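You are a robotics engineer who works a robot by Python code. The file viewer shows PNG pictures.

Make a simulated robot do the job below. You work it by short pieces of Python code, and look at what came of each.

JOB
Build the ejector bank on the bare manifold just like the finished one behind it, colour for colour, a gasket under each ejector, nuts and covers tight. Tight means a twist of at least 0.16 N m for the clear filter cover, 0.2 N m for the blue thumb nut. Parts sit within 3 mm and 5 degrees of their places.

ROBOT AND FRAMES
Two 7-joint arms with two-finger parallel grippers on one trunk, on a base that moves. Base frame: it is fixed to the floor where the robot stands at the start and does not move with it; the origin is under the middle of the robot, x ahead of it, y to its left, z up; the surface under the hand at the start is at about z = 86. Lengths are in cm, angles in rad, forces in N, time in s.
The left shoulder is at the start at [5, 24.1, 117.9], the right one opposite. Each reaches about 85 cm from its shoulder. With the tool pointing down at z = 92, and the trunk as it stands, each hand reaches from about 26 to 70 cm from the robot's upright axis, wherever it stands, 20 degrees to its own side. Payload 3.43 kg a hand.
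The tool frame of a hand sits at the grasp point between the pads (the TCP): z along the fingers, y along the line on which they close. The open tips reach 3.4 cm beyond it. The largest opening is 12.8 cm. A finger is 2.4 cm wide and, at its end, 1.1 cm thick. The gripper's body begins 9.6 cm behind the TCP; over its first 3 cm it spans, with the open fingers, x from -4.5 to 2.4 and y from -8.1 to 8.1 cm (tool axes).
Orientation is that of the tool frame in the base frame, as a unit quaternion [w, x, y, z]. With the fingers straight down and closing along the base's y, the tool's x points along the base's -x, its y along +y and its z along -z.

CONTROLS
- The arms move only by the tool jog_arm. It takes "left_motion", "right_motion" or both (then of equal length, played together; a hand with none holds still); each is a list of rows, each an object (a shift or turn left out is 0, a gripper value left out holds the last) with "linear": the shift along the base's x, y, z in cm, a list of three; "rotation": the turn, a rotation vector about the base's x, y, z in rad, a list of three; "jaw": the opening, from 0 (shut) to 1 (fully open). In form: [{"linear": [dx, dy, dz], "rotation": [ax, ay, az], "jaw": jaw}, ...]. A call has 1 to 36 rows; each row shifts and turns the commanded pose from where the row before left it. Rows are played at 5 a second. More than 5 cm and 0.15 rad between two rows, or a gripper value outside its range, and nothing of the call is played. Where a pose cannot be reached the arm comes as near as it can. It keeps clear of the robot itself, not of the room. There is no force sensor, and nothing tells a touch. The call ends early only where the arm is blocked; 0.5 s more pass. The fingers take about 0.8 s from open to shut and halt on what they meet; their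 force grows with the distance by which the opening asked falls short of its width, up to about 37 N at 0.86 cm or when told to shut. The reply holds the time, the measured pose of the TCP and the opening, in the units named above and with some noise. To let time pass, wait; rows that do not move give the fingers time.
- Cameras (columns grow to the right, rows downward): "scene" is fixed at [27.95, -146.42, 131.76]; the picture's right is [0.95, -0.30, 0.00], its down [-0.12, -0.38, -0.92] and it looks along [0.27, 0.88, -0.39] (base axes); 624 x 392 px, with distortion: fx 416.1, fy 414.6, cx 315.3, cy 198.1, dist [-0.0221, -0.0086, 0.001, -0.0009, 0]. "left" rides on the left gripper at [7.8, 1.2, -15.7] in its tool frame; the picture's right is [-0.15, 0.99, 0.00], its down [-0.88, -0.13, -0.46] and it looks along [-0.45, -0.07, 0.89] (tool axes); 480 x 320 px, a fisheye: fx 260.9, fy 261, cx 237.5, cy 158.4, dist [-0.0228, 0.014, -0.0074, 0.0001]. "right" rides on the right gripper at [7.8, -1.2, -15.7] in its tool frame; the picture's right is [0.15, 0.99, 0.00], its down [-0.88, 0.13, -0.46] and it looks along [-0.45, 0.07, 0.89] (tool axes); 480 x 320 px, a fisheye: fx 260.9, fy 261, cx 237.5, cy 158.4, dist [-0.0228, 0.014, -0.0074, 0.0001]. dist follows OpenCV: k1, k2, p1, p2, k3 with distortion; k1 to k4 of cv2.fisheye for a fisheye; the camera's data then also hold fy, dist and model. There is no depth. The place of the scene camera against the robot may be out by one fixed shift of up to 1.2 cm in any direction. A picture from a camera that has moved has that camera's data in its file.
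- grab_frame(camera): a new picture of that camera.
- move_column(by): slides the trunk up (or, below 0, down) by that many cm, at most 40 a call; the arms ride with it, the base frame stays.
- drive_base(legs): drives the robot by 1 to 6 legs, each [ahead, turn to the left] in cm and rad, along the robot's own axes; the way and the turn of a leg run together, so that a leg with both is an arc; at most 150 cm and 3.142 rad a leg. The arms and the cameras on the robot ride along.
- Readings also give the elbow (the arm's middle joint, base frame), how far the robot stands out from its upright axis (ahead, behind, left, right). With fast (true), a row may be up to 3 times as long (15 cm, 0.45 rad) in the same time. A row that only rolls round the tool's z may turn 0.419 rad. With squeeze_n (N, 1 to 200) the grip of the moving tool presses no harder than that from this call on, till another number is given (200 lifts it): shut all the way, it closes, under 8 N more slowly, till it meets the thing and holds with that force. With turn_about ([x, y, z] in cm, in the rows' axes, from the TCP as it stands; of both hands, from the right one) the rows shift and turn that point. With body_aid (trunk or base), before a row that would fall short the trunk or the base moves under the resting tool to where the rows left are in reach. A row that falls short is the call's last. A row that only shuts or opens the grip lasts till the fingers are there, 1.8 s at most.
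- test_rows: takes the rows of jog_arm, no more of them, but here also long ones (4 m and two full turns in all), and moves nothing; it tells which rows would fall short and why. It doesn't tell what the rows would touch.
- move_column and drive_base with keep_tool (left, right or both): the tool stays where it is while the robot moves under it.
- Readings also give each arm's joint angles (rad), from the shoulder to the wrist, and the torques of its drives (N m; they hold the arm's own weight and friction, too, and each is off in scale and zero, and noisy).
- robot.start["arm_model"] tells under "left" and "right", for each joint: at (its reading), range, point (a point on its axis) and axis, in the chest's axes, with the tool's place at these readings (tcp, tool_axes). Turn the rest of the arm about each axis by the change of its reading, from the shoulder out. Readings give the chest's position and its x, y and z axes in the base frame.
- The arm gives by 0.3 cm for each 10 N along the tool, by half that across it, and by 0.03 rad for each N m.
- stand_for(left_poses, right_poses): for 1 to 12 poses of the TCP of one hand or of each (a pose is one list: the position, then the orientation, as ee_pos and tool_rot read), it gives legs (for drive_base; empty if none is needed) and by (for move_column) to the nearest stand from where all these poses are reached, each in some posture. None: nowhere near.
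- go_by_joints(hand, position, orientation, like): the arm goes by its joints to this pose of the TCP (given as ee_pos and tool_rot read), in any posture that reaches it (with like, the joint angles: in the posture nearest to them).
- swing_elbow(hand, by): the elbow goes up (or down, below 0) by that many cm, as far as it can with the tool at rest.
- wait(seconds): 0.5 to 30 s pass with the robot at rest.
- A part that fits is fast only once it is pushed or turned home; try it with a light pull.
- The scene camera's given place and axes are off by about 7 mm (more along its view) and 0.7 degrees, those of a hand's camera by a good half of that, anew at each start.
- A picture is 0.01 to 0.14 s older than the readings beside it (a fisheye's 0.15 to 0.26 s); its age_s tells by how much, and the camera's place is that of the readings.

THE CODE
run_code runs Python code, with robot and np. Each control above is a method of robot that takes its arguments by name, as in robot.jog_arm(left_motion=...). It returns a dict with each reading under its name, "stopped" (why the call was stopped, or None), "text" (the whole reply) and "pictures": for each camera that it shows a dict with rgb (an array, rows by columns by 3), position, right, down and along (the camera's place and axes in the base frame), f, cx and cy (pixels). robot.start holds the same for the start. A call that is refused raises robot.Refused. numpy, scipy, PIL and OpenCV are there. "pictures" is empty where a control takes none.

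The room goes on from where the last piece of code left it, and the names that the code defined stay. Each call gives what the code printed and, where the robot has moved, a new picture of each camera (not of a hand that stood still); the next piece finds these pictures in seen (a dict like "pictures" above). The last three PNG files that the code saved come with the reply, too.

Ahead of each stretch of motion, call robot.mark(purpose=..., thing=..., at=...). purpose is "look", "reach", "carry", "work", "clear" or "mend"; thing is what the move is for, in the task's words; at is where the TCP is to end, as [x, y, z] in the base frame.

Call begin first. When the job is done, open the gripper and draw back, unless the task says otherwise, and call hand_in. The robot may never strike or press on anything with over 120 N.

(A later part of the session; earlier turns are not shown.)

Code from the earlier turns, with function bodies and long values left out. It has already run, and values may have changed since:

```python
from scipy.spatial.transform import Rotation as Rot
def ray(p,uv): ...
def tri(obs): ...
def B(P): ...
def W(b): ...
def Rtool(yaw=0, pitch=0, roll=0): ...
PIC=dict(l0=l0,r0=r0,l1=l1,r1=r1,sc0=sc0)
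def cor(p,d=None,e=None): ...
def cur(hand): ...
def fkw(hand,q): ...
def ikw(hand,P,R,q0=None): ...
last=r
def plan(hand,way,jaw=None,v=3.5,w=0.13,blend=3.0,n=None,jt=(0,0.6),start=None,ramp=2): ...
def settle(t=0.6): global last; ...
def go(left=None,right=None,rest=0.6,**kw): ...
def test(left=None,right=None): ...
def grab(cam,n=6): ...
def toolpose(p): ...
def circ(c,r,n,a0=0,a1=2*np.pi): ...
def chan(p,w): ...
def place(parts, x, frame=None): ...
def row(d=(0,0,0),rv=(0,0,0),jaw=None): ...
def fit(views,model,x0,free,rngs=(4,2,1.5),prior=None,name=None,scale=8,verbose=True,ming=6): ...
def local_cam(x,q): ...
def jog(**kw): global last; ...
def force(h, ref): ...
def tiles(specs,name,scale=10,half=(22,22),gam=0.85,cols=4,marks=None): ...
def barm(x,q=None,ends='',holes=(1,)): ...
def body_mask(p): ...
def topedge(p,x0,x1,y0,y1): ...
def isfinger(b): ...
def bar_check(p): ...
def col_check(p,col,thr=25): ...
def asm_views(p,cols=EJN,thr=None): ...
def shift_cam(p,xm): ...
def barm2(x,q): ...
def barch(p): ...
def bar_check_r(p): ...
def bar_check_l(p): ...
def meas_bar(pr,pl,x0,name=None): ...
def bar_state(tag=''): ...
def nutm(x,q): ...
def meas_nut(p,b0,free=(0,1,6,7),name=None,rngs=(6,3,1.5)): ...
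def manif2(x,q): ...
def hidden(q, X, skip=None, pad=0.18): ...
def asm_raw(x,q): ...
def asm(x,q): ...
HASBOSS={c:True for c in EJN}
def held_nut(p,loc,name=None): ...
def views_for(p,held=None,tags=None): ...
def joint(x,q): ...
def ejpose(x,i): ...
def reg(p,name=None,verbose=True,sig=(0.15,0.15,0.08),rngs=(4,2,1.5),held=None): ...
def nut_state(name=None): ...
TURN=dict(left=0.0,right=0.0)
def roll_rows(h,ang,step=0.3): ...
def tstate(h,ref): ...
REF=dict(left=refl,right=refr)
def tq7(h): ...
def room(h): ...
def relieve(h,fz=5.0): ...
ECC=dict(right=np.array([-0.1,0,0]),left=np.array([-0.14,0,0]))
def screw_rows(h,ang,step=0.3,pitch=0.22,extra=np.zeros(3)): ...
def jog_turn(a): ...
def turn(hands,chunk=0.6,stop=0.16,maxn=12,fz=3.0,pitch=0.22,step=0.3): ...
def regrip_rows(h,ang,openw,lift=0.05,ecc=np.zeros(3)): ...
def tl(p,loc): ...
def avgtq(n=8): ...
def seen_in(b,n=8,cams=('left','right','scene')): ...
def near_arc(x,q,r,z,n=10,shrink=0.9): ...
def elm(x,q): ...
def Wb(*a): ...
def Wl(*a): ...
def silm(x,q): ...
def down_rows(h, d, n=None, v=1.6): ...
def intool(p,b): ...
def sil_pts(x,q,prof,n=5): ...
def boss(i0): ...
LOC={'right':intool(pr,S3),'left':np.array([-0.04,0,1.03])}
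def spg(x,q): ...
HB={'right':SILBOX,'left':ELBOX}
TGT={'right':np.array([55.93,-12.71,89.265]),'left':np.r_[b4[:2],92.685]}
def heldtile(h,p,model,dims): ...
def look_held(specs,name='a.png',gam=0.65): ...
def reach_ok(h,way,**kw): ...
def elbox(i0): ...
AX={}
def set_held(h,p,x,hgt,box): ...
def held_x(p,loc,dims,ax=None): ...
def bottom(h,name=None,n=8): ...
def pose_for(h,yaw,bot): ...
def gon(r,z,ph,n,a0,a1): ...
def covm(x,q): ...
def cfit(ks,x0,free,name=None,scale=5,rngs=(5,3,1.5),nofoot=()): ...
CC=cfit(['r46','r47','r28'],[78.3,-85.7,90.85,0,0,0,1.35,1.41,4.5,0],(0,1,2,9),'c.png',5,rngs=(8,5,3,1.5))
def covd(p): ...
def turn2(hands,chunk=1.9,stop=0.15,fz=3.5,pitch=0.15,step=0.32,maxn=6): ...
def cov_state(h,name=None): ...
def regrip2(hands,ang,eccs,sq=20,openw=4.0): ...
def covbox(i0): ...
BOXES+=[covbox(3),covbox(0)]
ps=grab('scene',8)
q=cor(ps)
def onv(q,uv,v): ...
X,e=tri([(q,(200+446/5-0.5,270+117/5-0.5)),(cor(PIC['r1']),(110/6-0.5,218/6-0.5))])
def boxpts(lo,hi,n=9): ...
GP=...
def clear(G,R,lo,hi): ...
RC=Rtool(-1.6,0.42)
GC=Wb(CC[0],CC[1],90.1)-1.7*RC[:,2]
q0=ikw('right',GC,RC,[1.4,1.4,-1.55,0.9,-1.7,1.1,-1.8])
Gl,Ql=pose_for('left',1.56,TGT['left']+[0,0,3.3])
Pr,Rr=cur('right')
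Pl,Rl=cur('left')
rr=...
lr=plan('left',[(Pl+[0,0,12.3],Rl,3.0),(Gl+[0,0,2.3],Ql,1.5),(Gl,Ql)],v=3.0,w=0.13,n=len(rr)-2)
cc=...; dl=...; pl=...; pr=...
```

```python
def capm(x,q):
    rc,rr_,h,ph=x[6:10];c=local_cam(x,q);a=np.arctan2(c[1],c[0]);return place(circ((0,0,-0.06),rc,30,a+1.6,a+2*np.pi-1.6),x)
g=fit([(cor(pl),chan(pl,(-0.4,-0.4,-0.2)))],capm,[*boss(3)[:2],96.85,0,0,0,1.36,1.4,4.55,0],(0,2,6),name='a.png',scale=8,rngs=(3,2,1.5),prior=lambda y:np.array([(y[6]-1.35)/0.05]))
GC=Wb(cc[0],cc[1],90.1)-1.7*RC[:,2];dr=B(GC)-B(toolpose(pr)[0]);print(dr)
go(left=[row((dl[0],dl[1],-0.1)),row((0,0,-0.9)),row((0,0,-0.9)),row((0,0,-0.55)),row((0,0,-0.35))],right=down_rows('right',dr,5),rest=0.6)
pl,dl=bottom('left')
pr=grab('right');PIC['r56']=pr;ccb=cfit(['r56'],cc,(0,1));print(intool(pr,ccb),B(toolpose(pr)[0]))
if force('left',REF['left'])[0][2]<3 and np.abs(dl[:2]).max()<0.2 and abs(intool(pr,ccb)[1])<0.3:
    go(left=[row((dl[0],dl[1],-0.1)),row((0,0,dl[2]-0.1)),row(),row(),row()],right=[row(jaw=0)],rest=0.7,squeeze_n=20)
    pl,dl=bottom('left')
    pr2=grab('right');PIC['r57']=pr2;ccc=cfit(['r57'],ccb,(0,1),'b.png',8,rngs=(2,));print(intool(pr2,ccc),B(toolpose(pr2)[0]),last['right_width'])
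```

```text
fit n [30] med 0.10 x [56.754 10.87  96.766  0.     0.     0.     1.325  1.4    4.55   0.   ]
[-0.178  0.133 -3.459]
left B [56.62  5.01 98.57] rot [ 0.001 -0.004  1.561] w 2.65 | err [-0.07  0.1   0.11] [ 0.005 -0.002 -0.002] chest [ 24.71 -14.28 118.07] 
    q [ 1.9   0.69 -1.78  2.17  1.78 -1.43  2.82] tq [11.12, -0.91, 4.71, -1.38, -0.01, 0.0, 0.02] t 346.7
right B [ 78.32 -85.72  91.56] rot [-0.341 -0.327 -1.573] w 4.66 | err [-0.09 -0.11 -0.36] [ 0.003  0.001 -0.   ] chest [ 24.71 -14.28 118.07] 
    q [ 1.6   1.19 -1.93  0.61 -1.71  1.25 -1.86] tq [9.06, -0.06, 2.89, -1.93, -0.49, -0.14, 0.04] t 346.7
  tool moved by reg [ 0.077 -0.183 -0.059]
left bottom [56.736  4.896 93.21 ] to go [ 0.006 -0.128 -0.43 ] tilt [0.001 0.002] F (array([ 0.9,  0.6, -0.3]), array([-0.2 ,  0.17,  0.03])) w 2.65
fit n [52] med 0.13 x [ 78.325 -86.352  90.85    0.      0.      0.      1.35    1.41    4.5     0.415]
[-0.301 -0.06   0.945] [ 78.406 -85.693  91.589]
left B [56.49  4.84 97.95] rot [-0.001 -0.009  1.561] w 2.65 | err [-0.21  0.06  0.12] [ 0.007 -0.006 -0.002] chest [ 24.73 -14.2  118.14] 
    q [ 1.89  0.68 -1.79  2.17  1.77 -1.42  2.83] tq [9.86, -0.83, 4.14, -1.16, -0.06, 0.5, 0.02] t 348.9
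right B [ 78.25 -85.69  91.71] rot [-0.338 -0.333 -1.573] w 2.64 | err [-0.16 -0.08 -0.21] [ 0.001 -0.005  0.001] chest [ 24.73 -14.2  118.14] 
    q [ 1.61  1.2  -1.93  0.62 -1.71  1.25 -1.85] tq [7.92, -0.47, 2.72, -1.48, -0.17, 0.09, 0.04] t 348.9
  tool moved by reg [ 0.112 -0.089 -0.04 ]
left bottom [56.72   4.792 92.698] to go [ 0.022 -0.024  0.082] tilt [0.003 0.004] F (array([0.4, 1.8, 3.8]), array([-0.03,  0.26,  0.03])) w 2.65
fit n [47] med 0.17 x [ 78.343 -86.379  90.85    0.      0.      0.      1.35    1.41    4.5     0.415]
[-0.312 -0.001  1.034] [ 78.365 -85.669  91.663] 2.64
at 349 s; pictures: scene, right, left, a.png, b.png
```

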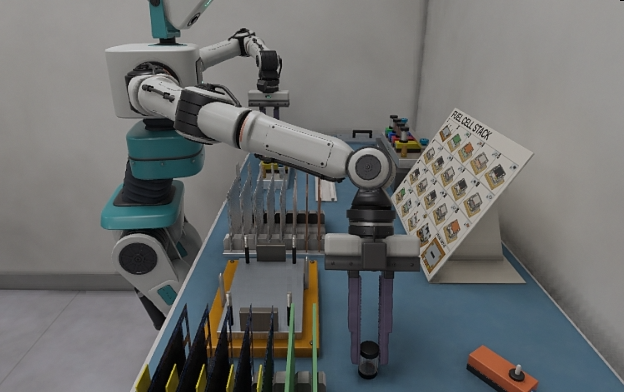

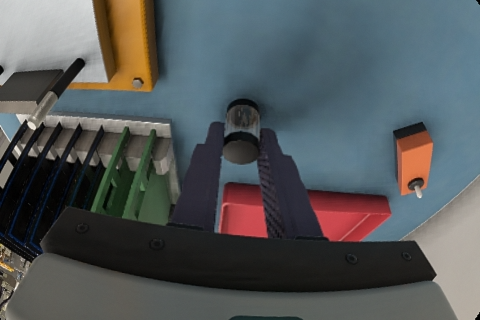

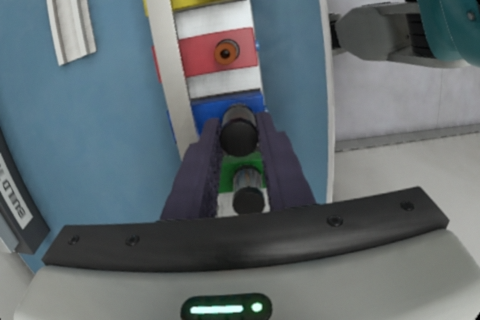

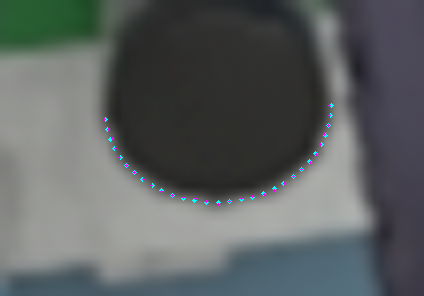

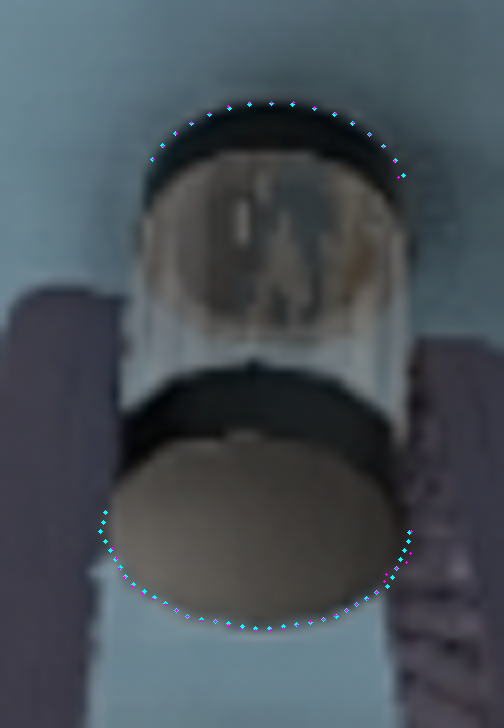

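```python
set_held('right',pr2,ccc,4.55,([-1.8,-1.5,0.3],[3.0,1.5,5.8]))
ECC['left']=np.zeros(3);TURN['left']=0
Pr,Rr=cur('right');PIT=np.arctan2(AX['right'][0],AX['right'][2])
rr=plan('right',[(Pr+Wb(1,4,11),Rr,4.0),(Wb(80,-30,103.5),Rtool(-0.1,PIT),8.0),(Wb(68,-19,104),Rtool(0.7,PIT))],v=4.0,w=0.13)
ang=room('left')-0.04;lr=screw_rows('left',ang,ang/len(rr)+1e-6,0.16);print(len(rr),len(lr),ang)
if test(lr,rr):
    robot.mark(purpose='work',thing='screw the clear filter cover on the blue ejector; right hand brings the last cover',at=[float(a) for a in cur('left')[0]])
    go(left=lr,right=rr,rest=0.5);TURN['left']+=ang;tstate('left',REF['left'])
    pl,el=cov_state('left');PIC['l43']=pl
    pr=grab('right');PIC['r58']=pr
    look_held([('right',pr,covm,covd(pr))],'c.png',gam=0.55)
```

```text
right [-0.312  0.     1.034] [0.413 0.    0.911]
24 24 5.716
24 every row is in reach
left B [56.54  4.79 97.85] rot [ 0.006 -0.004  2.126] w 2.65 | err [-0.15  0.01  0.16] [ 0.006  0.004 -0.004] chest [ 24.69 -14.26 118.  ] 
    q [ 1.65  0.7  -1.54  2.17  1.67 -1.61 -2.87] tq [8.98, -0.78, 3.48, -0.64, -0.38, 0.9, -0.01] t 354.8
right B [ 67.96 -19.03 103.9 ] rot [ 0.149 -0.408  0.692] w 2.64 | err [-0.2  -0.11 -0.31] [0.003 0.003 0.004] chest [ 24.69 -14.26 118.  ] 
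    q [ 1.95  0.86 -1.71  2.25 -1.61  1.26 -2.24] tq [9.37, -0.82, 5.18, -1.91, -0.43, -0.29, 0.06] t 354.8
left turned 5.72 z 97.85 q7 -2.868 tq7 -0.01 w 2.65 (array([0.7, 2.8, 7.6]), array([0.03, 0.72, 0.07]))
  tool moved by reg [ 0.077 -0.019  0.049]
left tool [56.714  4.772 97.932] axis in tool [ 0.02 -0.02] w 2.65 tq 0.04
tile origin 217 107
at 355 s; pictures: scene, right, left, c.png
```

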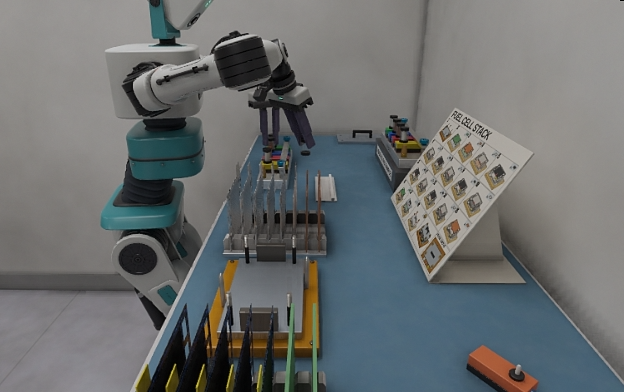

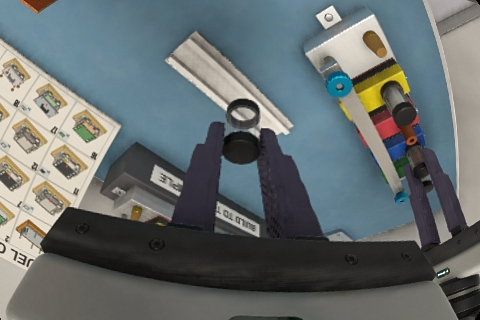

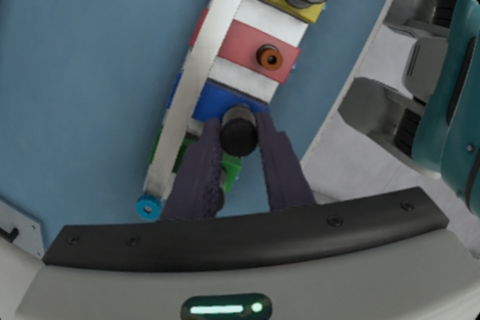

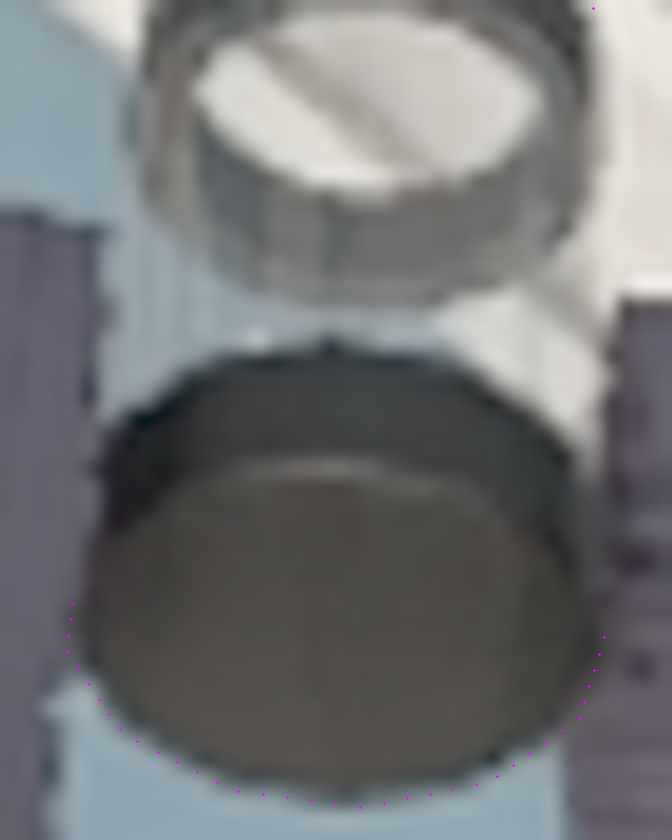

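```python
def capz(p,i0,name=None):
    g=fit([(cor(p),chan(p,(-0.4,-0.4,-0.2)))],capm,[*boss(i0)[:2],97.0,0,0,0,1.34,1.4,4.55,0],(2,),name=name,scale=8,rngs=(3,2,1.5),verbose=False);return round(g[2],2)
for k in range(2):
    r=regrip2(['left'],5.7,{'left':el*0.7})
    pl,el=cov_state('left');z0=B(toolpose(pl)[0])[2]
    if r['stopped'] or np.abs(el).max()>0.3 or abs(last['left_width']-2.67)>0.15: print('check');break
    ECC['left']=np.array([0.7*el[0],0,0])
    turn2(['left'],chunk=2.87,step=0.32,maxn=2,pitch=0.17)
    settle(0.5);pl,el=cov_state('left');print('sank',z0-B(toolpose(pl)[0])[2])
    if tq7('left')>0.13: break
```

```text
left B [56.65  4.77 97.81] rot [0.004 0.001 1.541] w 2.67 | err [-0.08 -0.04 -0.07] [ 0.005  0.001 -0.006] chest [ 24.76 -14.27 117.97] 
    q [ 1.9   0.67 -1.8   2.16  1.78 -1.42  2.8 ] tq [10.46, -0.52, 4.75, -1.5, 0.07, -0.01, 0.0] t 360.0
  tool moved by reg [ 0.06  -0.1   -0.008]
left tool [56.719  4.682 97.829] axis in tool [-0.08 -0.03] w 2.67 tq 0.03
left turned 8.59 z 97.74 q7 -0.049 tq7 -0.04 w 2.67 (array([ 1. , -4.4, -0.1]), array([0.28, 0.3 , 0.05]))
left turned 11.46 z 97.69 q7 -2.915 tq7 -0.03 w 2.67 (array([ 1.2, -3.8,  3. ]), array([0.33, 0.53, 0.04]))
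  tool moved by reg [ 0.117 -0.096  0.041]
left tool [56.794  4.738 97.793] axis in tool [-0.05  0.02] w 2.67 tq -0.0
sank 0.03621263928511098
left B [56.56  4.64 97.72] rot [0.006 0.003 1.502] w 2.62 | err [-0.2  -0.11  0.  ] [ 0.008  0.004 -0.005] chest [ 24.69 -14.32 117.76] 
    q [ 1.91  0.67 -1.82  2.16  1.78 -1.41  2.76] tq [11.06, -0.1, 5.05, -1.97, -0.77, 0.23, 0.1] t 370.0
  tool moved by reg [ 0.137 -0.015 -0.073]
left tool [56.742  4.655 97.667] axis in tool [-0.12 -0.01] w 2.62 tq -0.07
left turned 14.33 z 97.62 q7 -0.093 tq7 -0.03 w 2.62 (array([ 0.5, -1.3, -1.2]), array([0.2 , 0.37, 0.06]))
left turned 17.16 z 97.59 q7 -2.927 tq7 -0.02 w 2.62 (array([-1.6, -1. ,  2.4]), array([0.19, 0.44, 0.05]))
  tool moved by reg [ 0.144 -0.17   0.06 ]
left tool [56.838  4.669 97.597] axis in tool [-0.14  0.02] w 2.62 tq 0.03
sank 0.07017472383047618
at 375 s; pictures: scene, left
```

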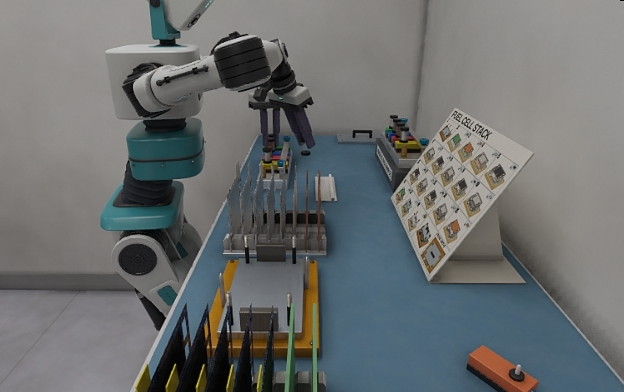

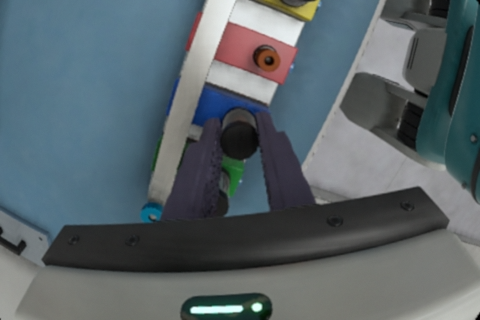

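```python
PIC['l44']=pl
print('cap top after pass 1',capz(PIC['l43'],2),'now',capz(pl,2,'a.png'))
pr=grab('right',10);reg(pr,held=HB['right'],name='b.png');PIC['r59']=pr
print('yellow cap',capz(pr,0))
mk=np.vstack([place(circ((0,0,z),1.38,24),np.r_[boss(i),0,0,0])[0] for i in (0,2) for z in(0,4.5)])
tiles([(pr,Wb(*boss(0)[:2],94.5)),(pr,Wb(*boss(2)[:2],94.5))],'c.png',scale=12,half=(28,32),marks=mk,gam=0.6)
```

```text
cap top after pass 1 97.24 now 97.06
fit n [32, 43, 29, 22, 14] med 0.18 x [58.589  1.762 89.358  0.     0.    -0.003  9.06  33.42   0.262]
  tool moved by reg [ 0.215  0.068 -0.093]
yellow cap 96.95
tile origin 369 70
tile origin 389 126
at 375 s; pictures: a.png, b.png, c.png
```

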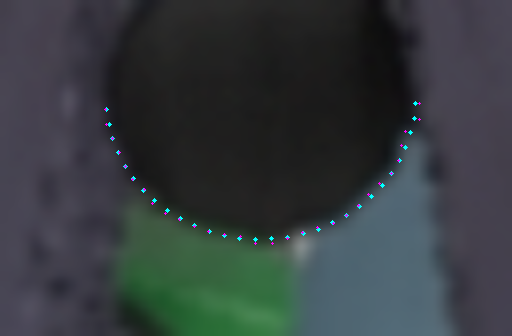

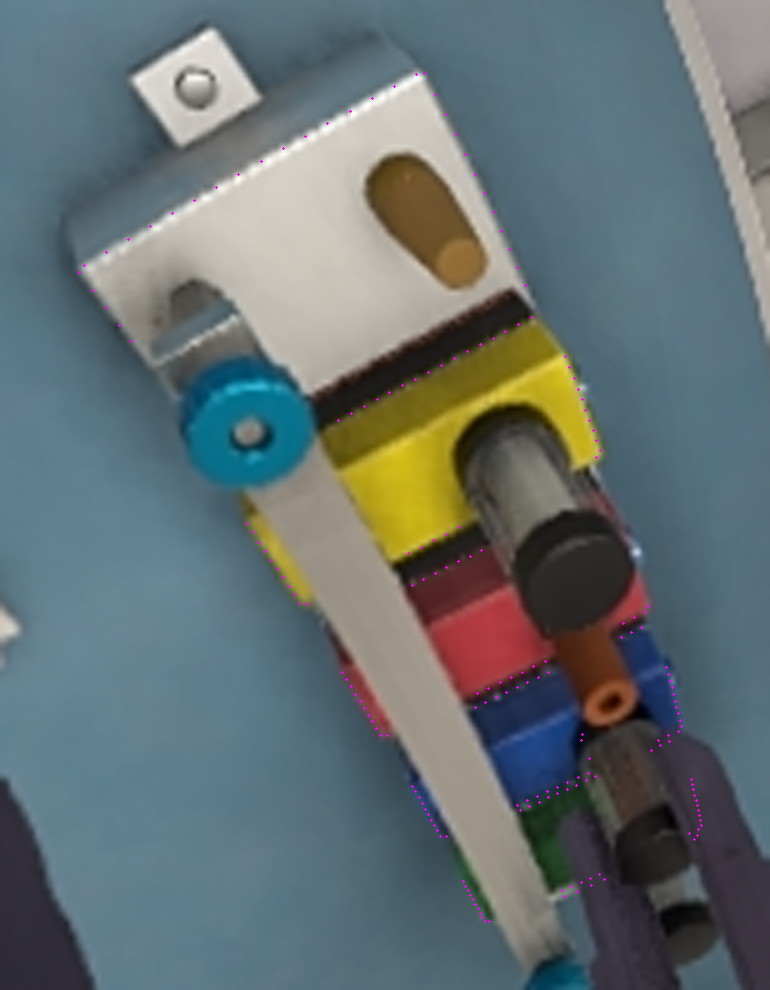

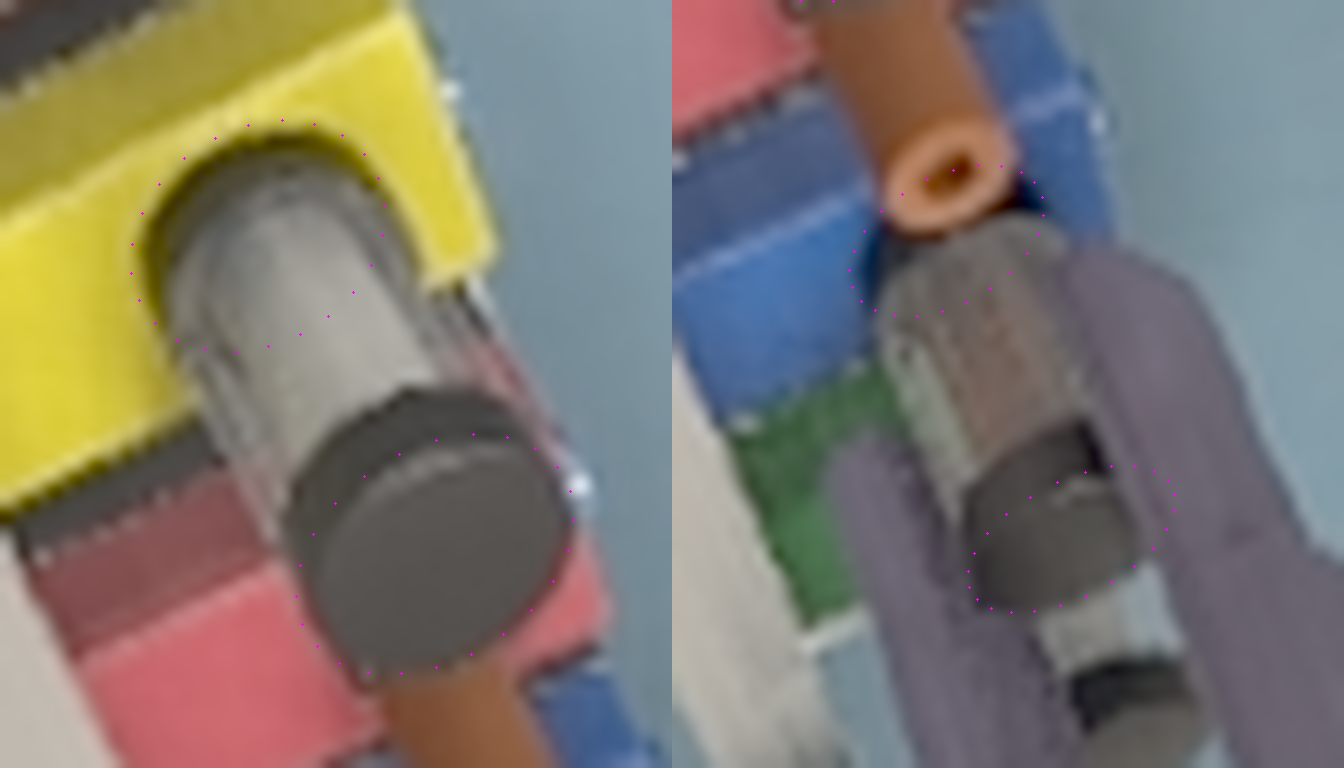

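```python
r=regrip2(['left'],3.67,{'left':el*0.7})
pl,el=cov_state('left')
if not(r['stopped'] or np.abs(el).max()>0.3 or abs(last['left_width']-2.67)>0.15):
    ECC['left']=np.array([0.7*el[0],0,0])
    turn2(['left'],chunk=1.2,step=0.3,maxn=1,pitch=0.17,stop=0.2)
    turn2(['left'],chunk=0.5,step=0.25,maxn=5,pitch=0.17,stop=0.2)
    if tq7('left')>=0.2:
        r=jog(left_motion=screw_rows('left',0.14,0.07,0.0),squeeze_n=28);TURN['left']+=0.14;tstate('left',REF['left']);print(tq7('left'))
```

```text
left B [56.59  4.85 97.62] rot [-0.005  0.007 -0.535] w 2.67 | err [-0.14  0.03  0.  ] [-0.001 -0.004 -0.005] chest [ 24.76 -14.31 117.85] 
    q [ 1.81  0.69 -1.71  2.16  1.74 -1.48  0.73] tq [11.28, 0.18, 5.0, -0.91, -0.1, -0.03, 0.1] t 379.2
  tool moved by reg [0.118 0.01  0.056]
left tool [56.719  4.849 97.712] axis in tool [-0.08 -0.04] w 2.67 tq -0.07
left turned 18.36 z 97.59 q7 -0.461 tq7 -0.05 w 2.67 (array([-3.7, -0.9,  0.9]), array([-0.33, -0.1 ,  0.07]))
left turned 18.86 z 97.58 q7 -0.948 tq7 -0.26 w 2.68 (array([-3.1, -1.5,  3.6]), array([-0.  ,  0.18,  0.28]))
left turned 19.00 z 97.54 q7 -1.086 tq7 -0.39 w 2.65 (array([-3.2,  1. ,  1.9]), array([-0.19, -0.06,  0.41]))
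0.42000000000000004
at 382 s; pictures: scene, left
```

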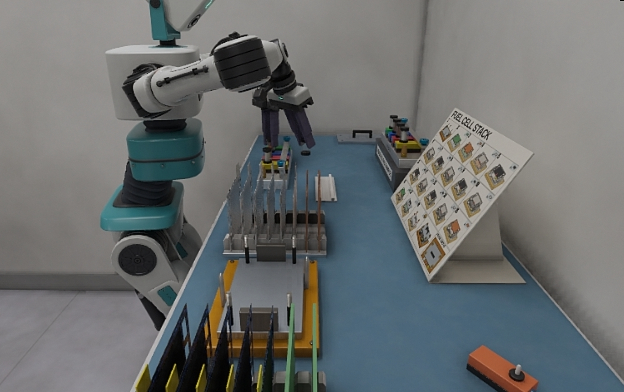

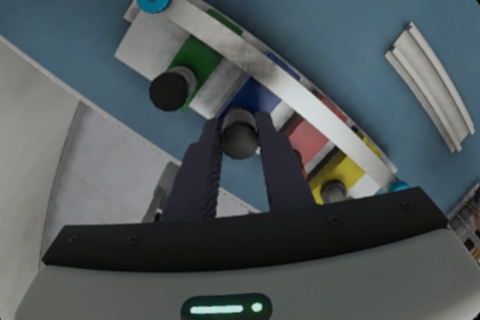

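```python
TGT['right']=np.r_[boss(1)[:2],92.78]
pr=grab('right',10);Pt,Rt=toolpose(pr)
x0=held_x(pr,LOC['right'],covd(pr));x0[6:8]=[1.34,1.36]
xx=fit([(cor(pr),chan(pr,(-0.33,-0.33,-0.33)))],covm,x0,(0,1,3,4),name='a.png',scale=10,rngs=(2.5,1.5),prior=lambda y:(y[3:5]-x0[3:5])/0.03);print(x0)
a=Rot.from_euler('xyz',xx[3:6]).apply([0,0,-1]);print(intool(pr,xx),Rt.T@W(a),LOC['right'],AX['right'])
for yaw in(1.3,1.5,1.7):
    Gr,Qr=pose_for('right',yaw,TGT['right']);print(yaw,ikw('right',Gr,Qr,[1.7,0.28,-1.6,2.1,-1.75,1.25,-2.5])[0].round(2))
way=[(pose_for('right',1.5,TGT['right']+[0,0,5.5]))]+[pose_for('right',y,TGT['right']) for y in np.arange(1.5,-0.9,-0.3)]
Pl,Rl=cur('left')
lr=plan('left',[(Pl+[0,0,4.5],Rl,1.5),(Wb(55,23,106),Rtool(0))],v=12,w=0.4,ramp=0)
rr=[row()]*len(lr)+plan('right',[(w[0],w[1],0) for w in way],v=12,w=0.3,ramp=0)
test(lr,rr)
for y in(0.5,0,-0.4,-0.7):
    Gr,Qr=pose_for('right',y,TGT['right']);q=ikw('right',Gr,Qr,[1.7,0.2,-1.6,2.2,-1.4,1.2,-0.9-y]);print(y,q[0].round(2),q[1],B(fkw('right',q[0])[2])[[3,5]].round(1).tolist())
```

```text
fit n [52] med 0.13 x [ 68.603 -18.474 103.165  -0.018   0.009   0.      1.34    1.36    4.55    2.272]
[ 68.59  -18.49  103.165  -0.003   0.001   0.      1.34    1.36    4.55    2.272]
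[-0.331  0.004  1.043] [ 0.428 -0.006  0.904] [-0.312  0.     1.034] [0.413 0.    0.911]
1.3 [ 1.67  0.32 -1.58  2.14 -1.77  1.22 -2.38]
1.5 [ 1.66  0.35 -1.58  2.1  -1.68  1.16 -2.67]
1.7 [ 1.62  0.37 -1.55  2.05 -1.58  1.16 -2.96]
18 every row is in reach
0.5 [ 1.92  0.03 -1.73  2.1  -1.77  1.35 -1.34] 2.6646481948579105e-06 [[62.7, -30.8, 127.8], [47.6, -6.1, 119.6]]
0 [ 1.94 -0.13 -1.73  1.93 -1.63  1.51 -0.91] 1.4380728711336078e-05 [[61.0, -25.9, 128.3], [46.3, -1.1, 119.6]]
-0.4 [ 1.92 -0.23 -1.73  1.75 -1.51  1.63 -0.62] 1.6361763094085596e-05 [[59.9, -23.1, 127.6], [47.2, 2.9, 119.6]]
-0.7 [ 1.93 -0.29 -1.76  1.61 -1.4   1.67 -0.43] 5.942359056268033e-07 [[59.1, -21.6, 127.5], [48.8, 5.6, 119.6]]
at 382 s; pictures: scene, a.png
```

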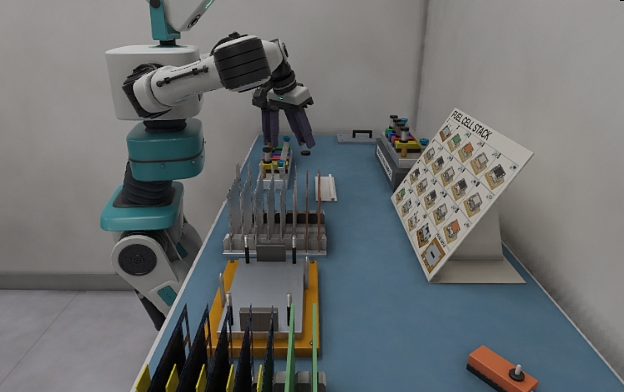

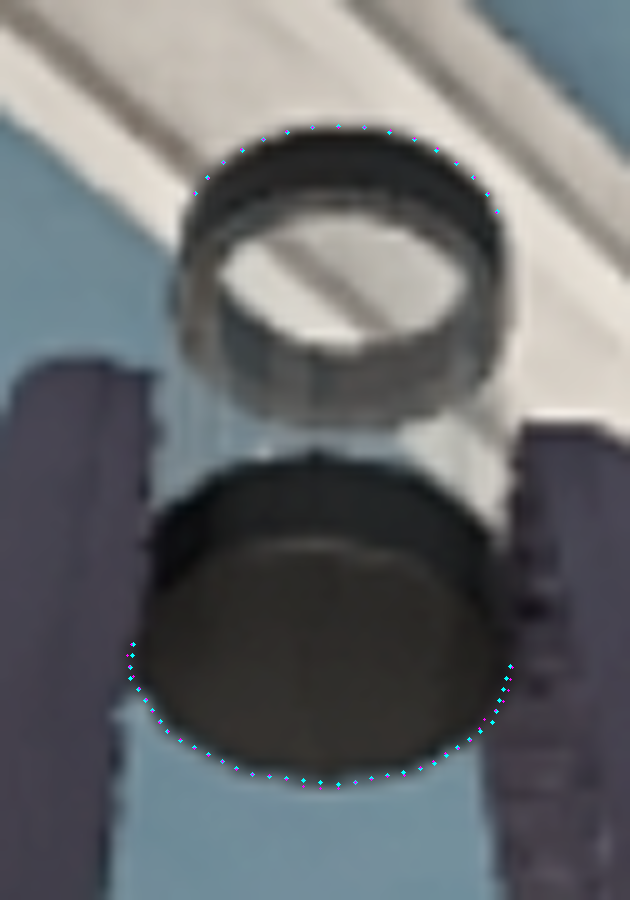

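```python
LOC['right']=np.array([-0.32,0,1.038]);AX['right']=np.array([0.42,0,0.9075])
BOXES+=[covbox(2)];HASBOSS['blue']=False
robot.mark(purpose='clear',thing='clear filter cover on the blue ejector',at=Wl(55,23,106))
jog(left_motion=[row(jaw=4.4)]);print(last['left_width'])
Pl,Rl=cur('left');Pr,Rr=cur('right')
Gr,Qr=pose_for('right',1.5,TGT['right']+[0,0,3.3])
lr=plan('left',[(Pl+[0,0,5.5],Rl,1.5),(Wb(56,17,105),Rtool(-1.7),4.0),(Wb(55,23,106),Rtool(0))],v=3.0,w=0.14)
rr=[row() for i in range(7)]+plan('right',[(Gr+[0,0,2.4],Qr,1.5),(Gr,Qr)],v=2.6,w=0.13,n=len(lr)-7)
print(len(lr),len(rr))
if test(lr,rr):
    robot.mark(purpose='carry',thing='clear filter cover to the red ejector',at=[float(a) for a in Gr-[0,0,3.3]])
    go(left=lr,right=rr,rest=0.8,squeeze_n=20)
    REF['right']=np.array(last['right_joint torques'])
    pr,dr=bottom('right','a.png');PIC['r60']=pr
    pl=grab('left',10);PIC['l45']=pl;reg(pl,name='b.png')
    x0=held_x(pr,LOC['right'],covd(pr));x0[6:8]=[1.34,1.36]
    tiles([(pr,W(x0[:3]-[0,0,2.6])),(pl,W(x0[:3]-[0,0,3.5]))],'c.png',scale=10,half=(28,40),marks=np.vstack([place(circ((0,0,z),1.35,24),x0)[0] for z in(0,-4.55)]),gam=0.6)
```

```text
4.42
21 21
21 every row is in reach
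left B [ 55.    22.86 106.  ] rot [-0.006 -0.003 -0.002] w 4.42 | err [-0.07 -0.09  0.14] [-0.002 -0.007 -0.004] chest [ 24.86 -14.3  118.15] 
    q [ 1.98  1.22 -1.64  2.08  1.85 -1.77  0.7 ] tq [8.41, -3.15, 4.74, -1.52, -0.01, 0.0, 0.02] t 388.2
right B [ 56.72  -1.71 101.36] rot [ 0.329 -0.353  1.467] w 2.64 | err [-0.16  0.06 -0.36] [ 0.004  0.004 -0.003] chest [ 24.86 -14.3  118.15] 
    q [ 1.82  0.36 -1.64  2.1  -1.56  1.08 -2.67] tq [10.6, 0.93, 5.68, -1.54, -0.26, -0.43, 0.05] t 388.2
  tool moved by reg [ 0.076 -0.04   0.017]
right bottom [56.872 -0.912 96.035] to go [-0.082 -0.231 -3.255] tilt [-0.002  0.005] F (array([0., 0., 0.]), array([0., 0., 0.])) w 2.64
fit n [61, 16, 24, 19, 28] med 0.25 x [58.724  1.665 89.273  0.     0.    -0.003  9.06  33.42   0.262]
  tool moved by reg [-0.017  0.133 -0.008]
tile origin 214 87
tile origin 29 114
at 388 s; pictures: scene, right, left, a.png, b.png, c.png
```

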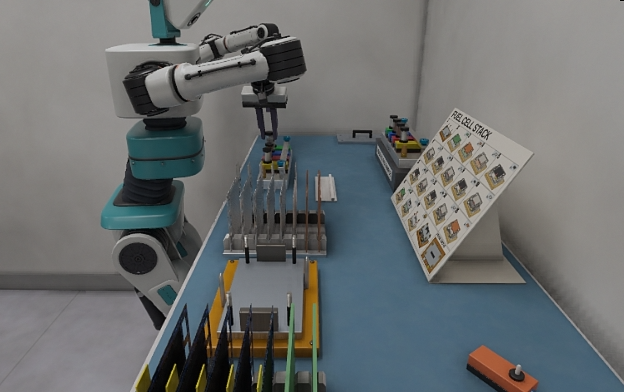

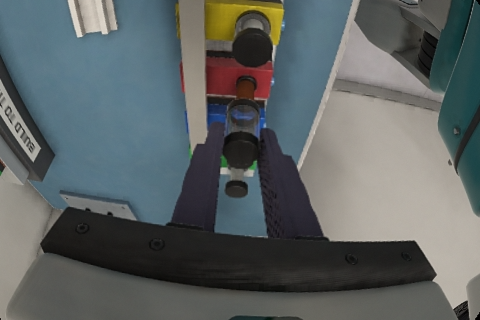

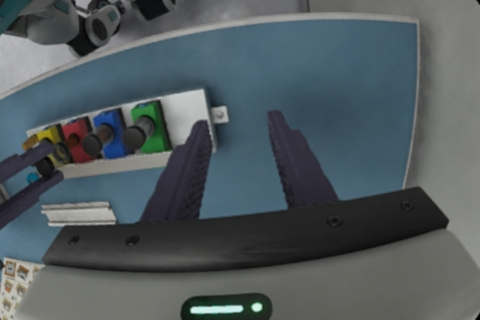

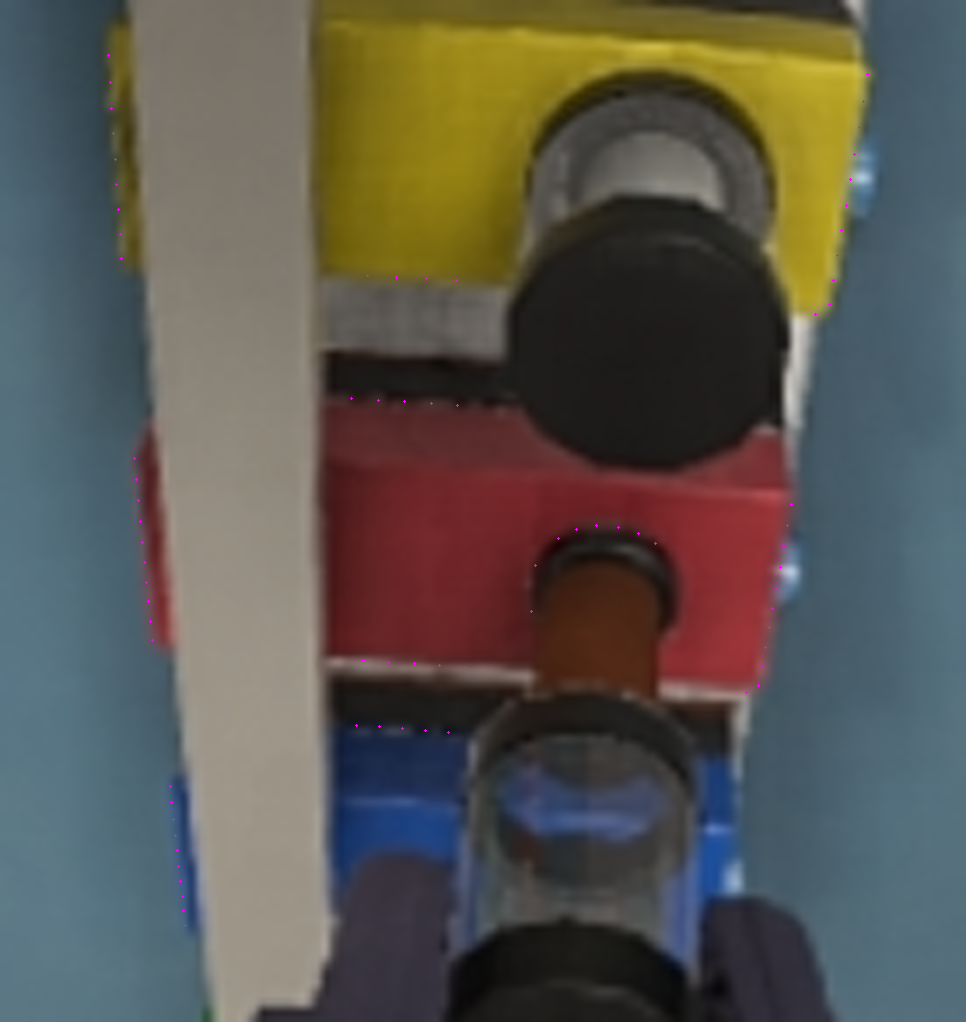

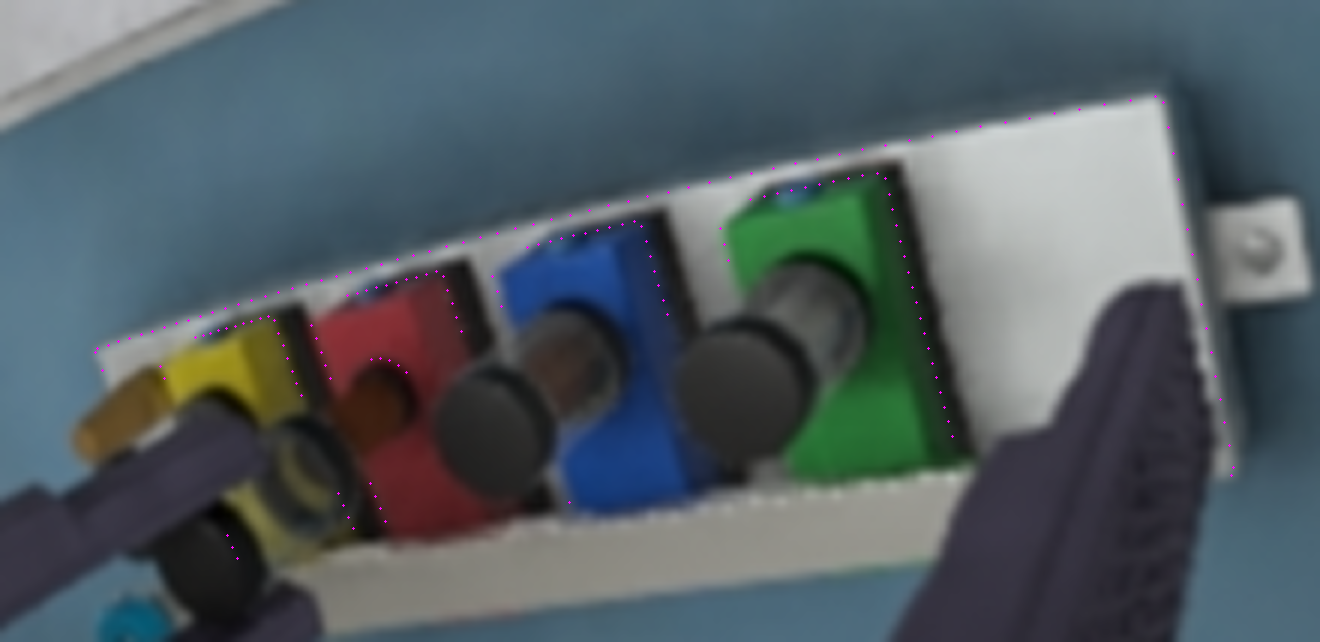

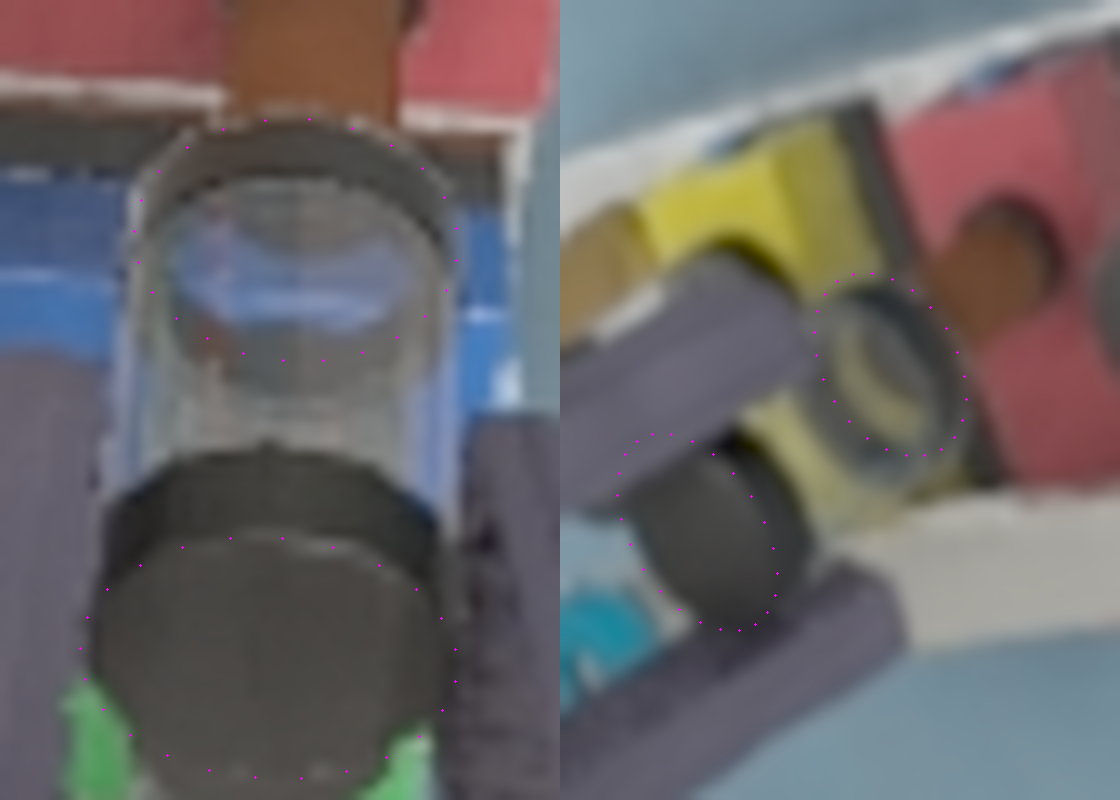

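```python
go(right=[row((dr[0],dr[1],-0.1)),row((0,0,-0.45)),row((0,0,-0.45))],rest=0.5)
pr,dr=bottom('right')
if force('right',REF['right'])[0][2]<3 and np.abs(dr[:2]).max()<0.25:
    go(right=down_rows('right',[dr[0],dr[1],dr[2]+0.35],3),rest=0.6)
    pr,dr=bottom('right')
    if force('right',REF['right'])[0][2]<3 and np.abs(dr[:2]).max()<0.2:
        go(right=[row((dr[0],dr[1],-0.1)),row((0,0,dr[2]-0.12))],rest=0.6)
        pr,dr=bottom('right')
pl=grab('left',10);reg(pl,verbose=False)
x0=held_x(pr,LOC['right'],covd(pr));x0[6:8]=[1.34,1.36]
tiles([(pr,W(x0[:3]-[0,0,2.6])),(pl,W(x0[:3]-[0,0,3.0]))],'c.png',scale=10,half=(28,40),marks=np.vstack([place(circ((0,0,z),1.35,24),x0)[0] for z in(0,-4.55)]),gam=0.6)
```

```text
right B [ 56.63  -2.08 100.49] rot [ 0.329 -0.353  1.467] w 2.64 | err [-0.17 -0.09 -0.23] [ 0.004  0.004 -0.003] chest [ 24.86 -14.3  118.15] 
    q [ 1.8   0.37 -1.65  2.12 -1.58  1.06 -2.66] tq [10.22, -0.01, 5.72, -1.41, -0.25, -0.42, 0.04] t 389.8
  tool moved by reg [ 0.093  0.031 -0.022]
right bottom [56.834 -1.245 95.105] to go [-0.044  0.103 -2.325] tilt [-0.001  0.003] F (array([ 0.8, -1.3,  0.5]), array([0.23, 0.16, 0.07])) w 2.64
right B [56.6  -1.93 98.4 ] rot [ 0.329 -0.353  1.467] w 2.64 | err [-0.16 -0.04 -0.35] [ 0.004  0.004 -0.003] chest [ 24.86 -14.3  118.15] 
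    q [ 1.76  0.36 -1.69  2.12 -1.65  1.04 -2.64] tq [10.54, 0.29, 5.73, -1.07, -0.26, -0.41, 0.03] t 391.4
  tool moved by reg [ 0.155 -0.038 -0.057]
right bottom [56.745 -1.163 93.01 ] to go [ 0.045  0.021 -0.23 ] tilt [-0.     0.003] F (array([ 1.3, -0.2,  0.1]), array([0.06, 0.27, 0.1 ])) w 2.64
right B [56.58 -1.88 98.09] rot [ 0.331 -0.353  1.467] w 2.64 | err [-0.22 -0.01 -0.21] [ 0.005  0.006 -0.003] chest [ 24.85 -14.31 118.15] 
    q [ 1.76  0.36 -1.7   2.12 -1.66  1.04 -2.63] tq [9.37, 0.34, 4.36, -0.88, -0.26, -0.25, 0.03] t 392.6
  tool moved by reg [ 0.135 -0.087 -0.039]
right bottom [56.761 -1.149 92.788] to go [ 0.029  0.006 -0.008] tilt [-0.002  0.005] F (array([ 1.1, -0.6,  4.5]), array([-0.14,  0.33,  0.12])) w 2.64
  tool moved by reg [-0.024  0.126  0.009]
tile origin 214 87
tile origin 39 104
at 393 s; pictures: scene, right, c.png
```

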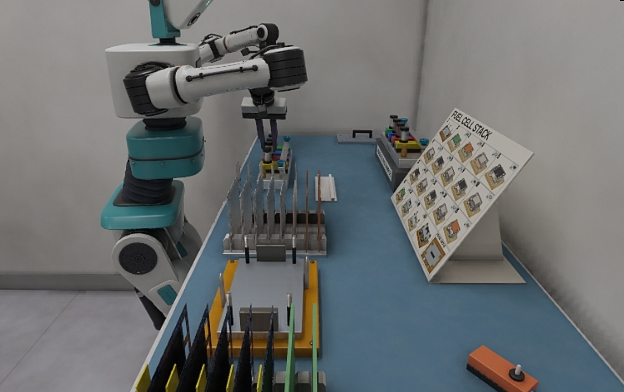

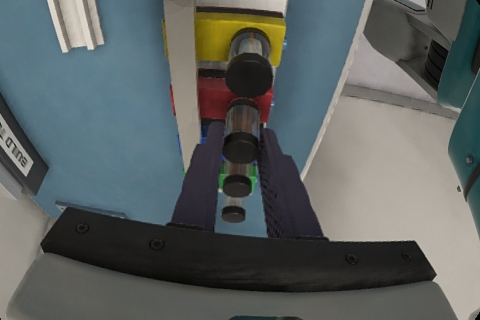

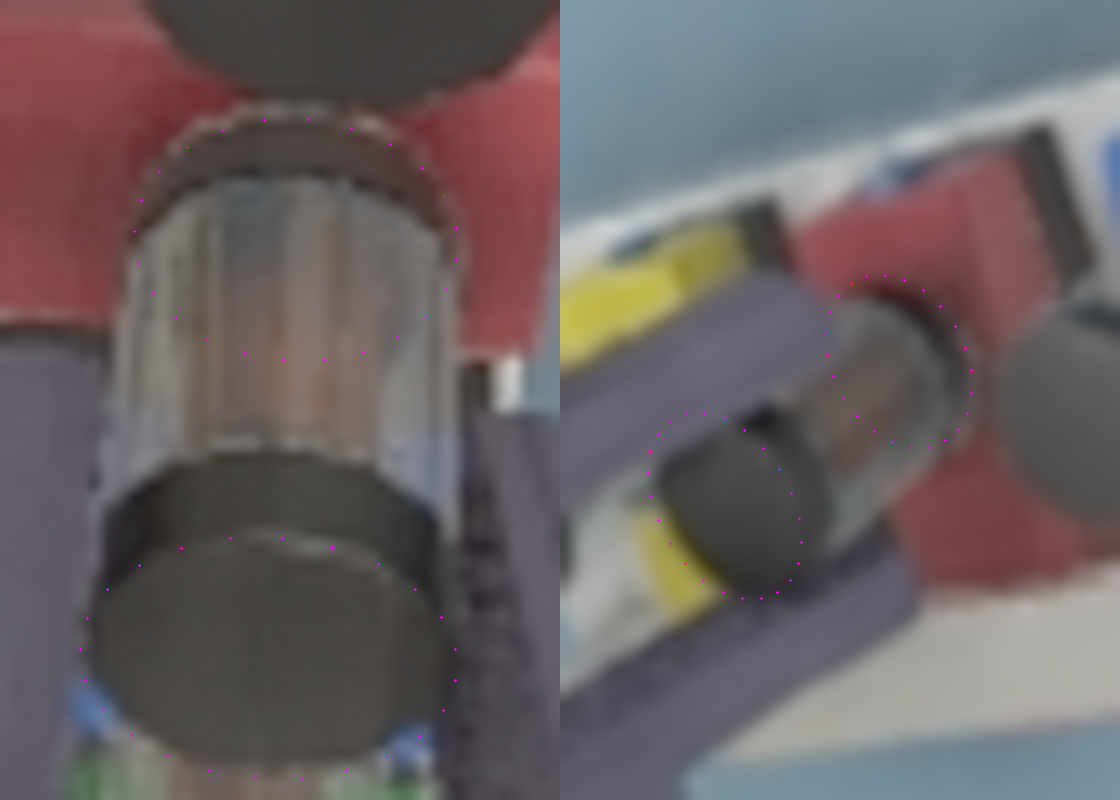

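```python
Pt,Rt=toolpose(pr);Pr,Rr=cur('right')
Gv=Pr+(Wb(TGT['right'][0],TGT['right'][1],98.3)-Pt)
for yaw in(1.75,1.85):print(yaw,ikw('right',Gv,Rtool(yaw),[1.7,0.1,-1.55,1.85,-1.45,1.6,-2.8])[0].round(2))
rr=plan('right',[(Gv,Rtool(1.78))],v=1.0,w=0.1,start=(Pr+[0,0,0.1],Rr))
if test(None,[row((0,0,0.15)),row(jaw=4.2)]+rr):
    robot.mark(purpose='reach',thing='clear filter cover on the red ejector, upright grip for screwing',at=[float(a) for a in Gv])
    go(right=[row((0,0,0.15)),row(jaw=4.2)]+rr,rest=0.6)
    REF['right']=np.array(last['right_joint torques'])
    pr,er=cov_state('right');PIC['r61']=pr
    pl=grab('left',10);reg(pl,verbose=False)
    x0=np.r_[TGT['right'][:2],97.33,0,0,0]
    tiles([(pr,W(x0[:3]-[0,0,2.0])),(pl,W(x0[:3]-[0,0,3.0]))],'c.png',scale=10,half=(28,40),marks=np.vstack([place(circ((0,0,z),1.35,24),x0)[0] for z in(0,-4.55)]),gam=0.6)
```

```text
1.75 [ 1.55  0.02 -1.44  1.74 -1.57  1.7  -2.97]
1.85 [ 1.59  0.02 -1.47  1.79 -1.57  1.67 -2.97]
10 every row is in reach
right B [56.86 -1.36 98.13] rot [0.002 0.003 1.759] w 4.14 | err [-0.01 -0.25 -0.38] [ 0.003  0.008 -0.026] chest [ 24.67 -14.33 117.62] 
    q [ 1.43  0.   -1.31  1.74 -1.67  1.85 -3.01] tq [11.34, -1.0, 5.56, 0.59, -0.04, -0.02, 0.04] t 396.6
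  tool moved by reg [ 0.22  -0.16   0.129]
right tool [56.985 -1.461 98.191] axis in tool [-0.35  0.13] w 4.14 tq -0.0
  tool moved by reg [-0.016  0.124  0.012]
tile origin 213 103
tile origin 38 105
at 397 s; pictures: scene, right, c.png
```

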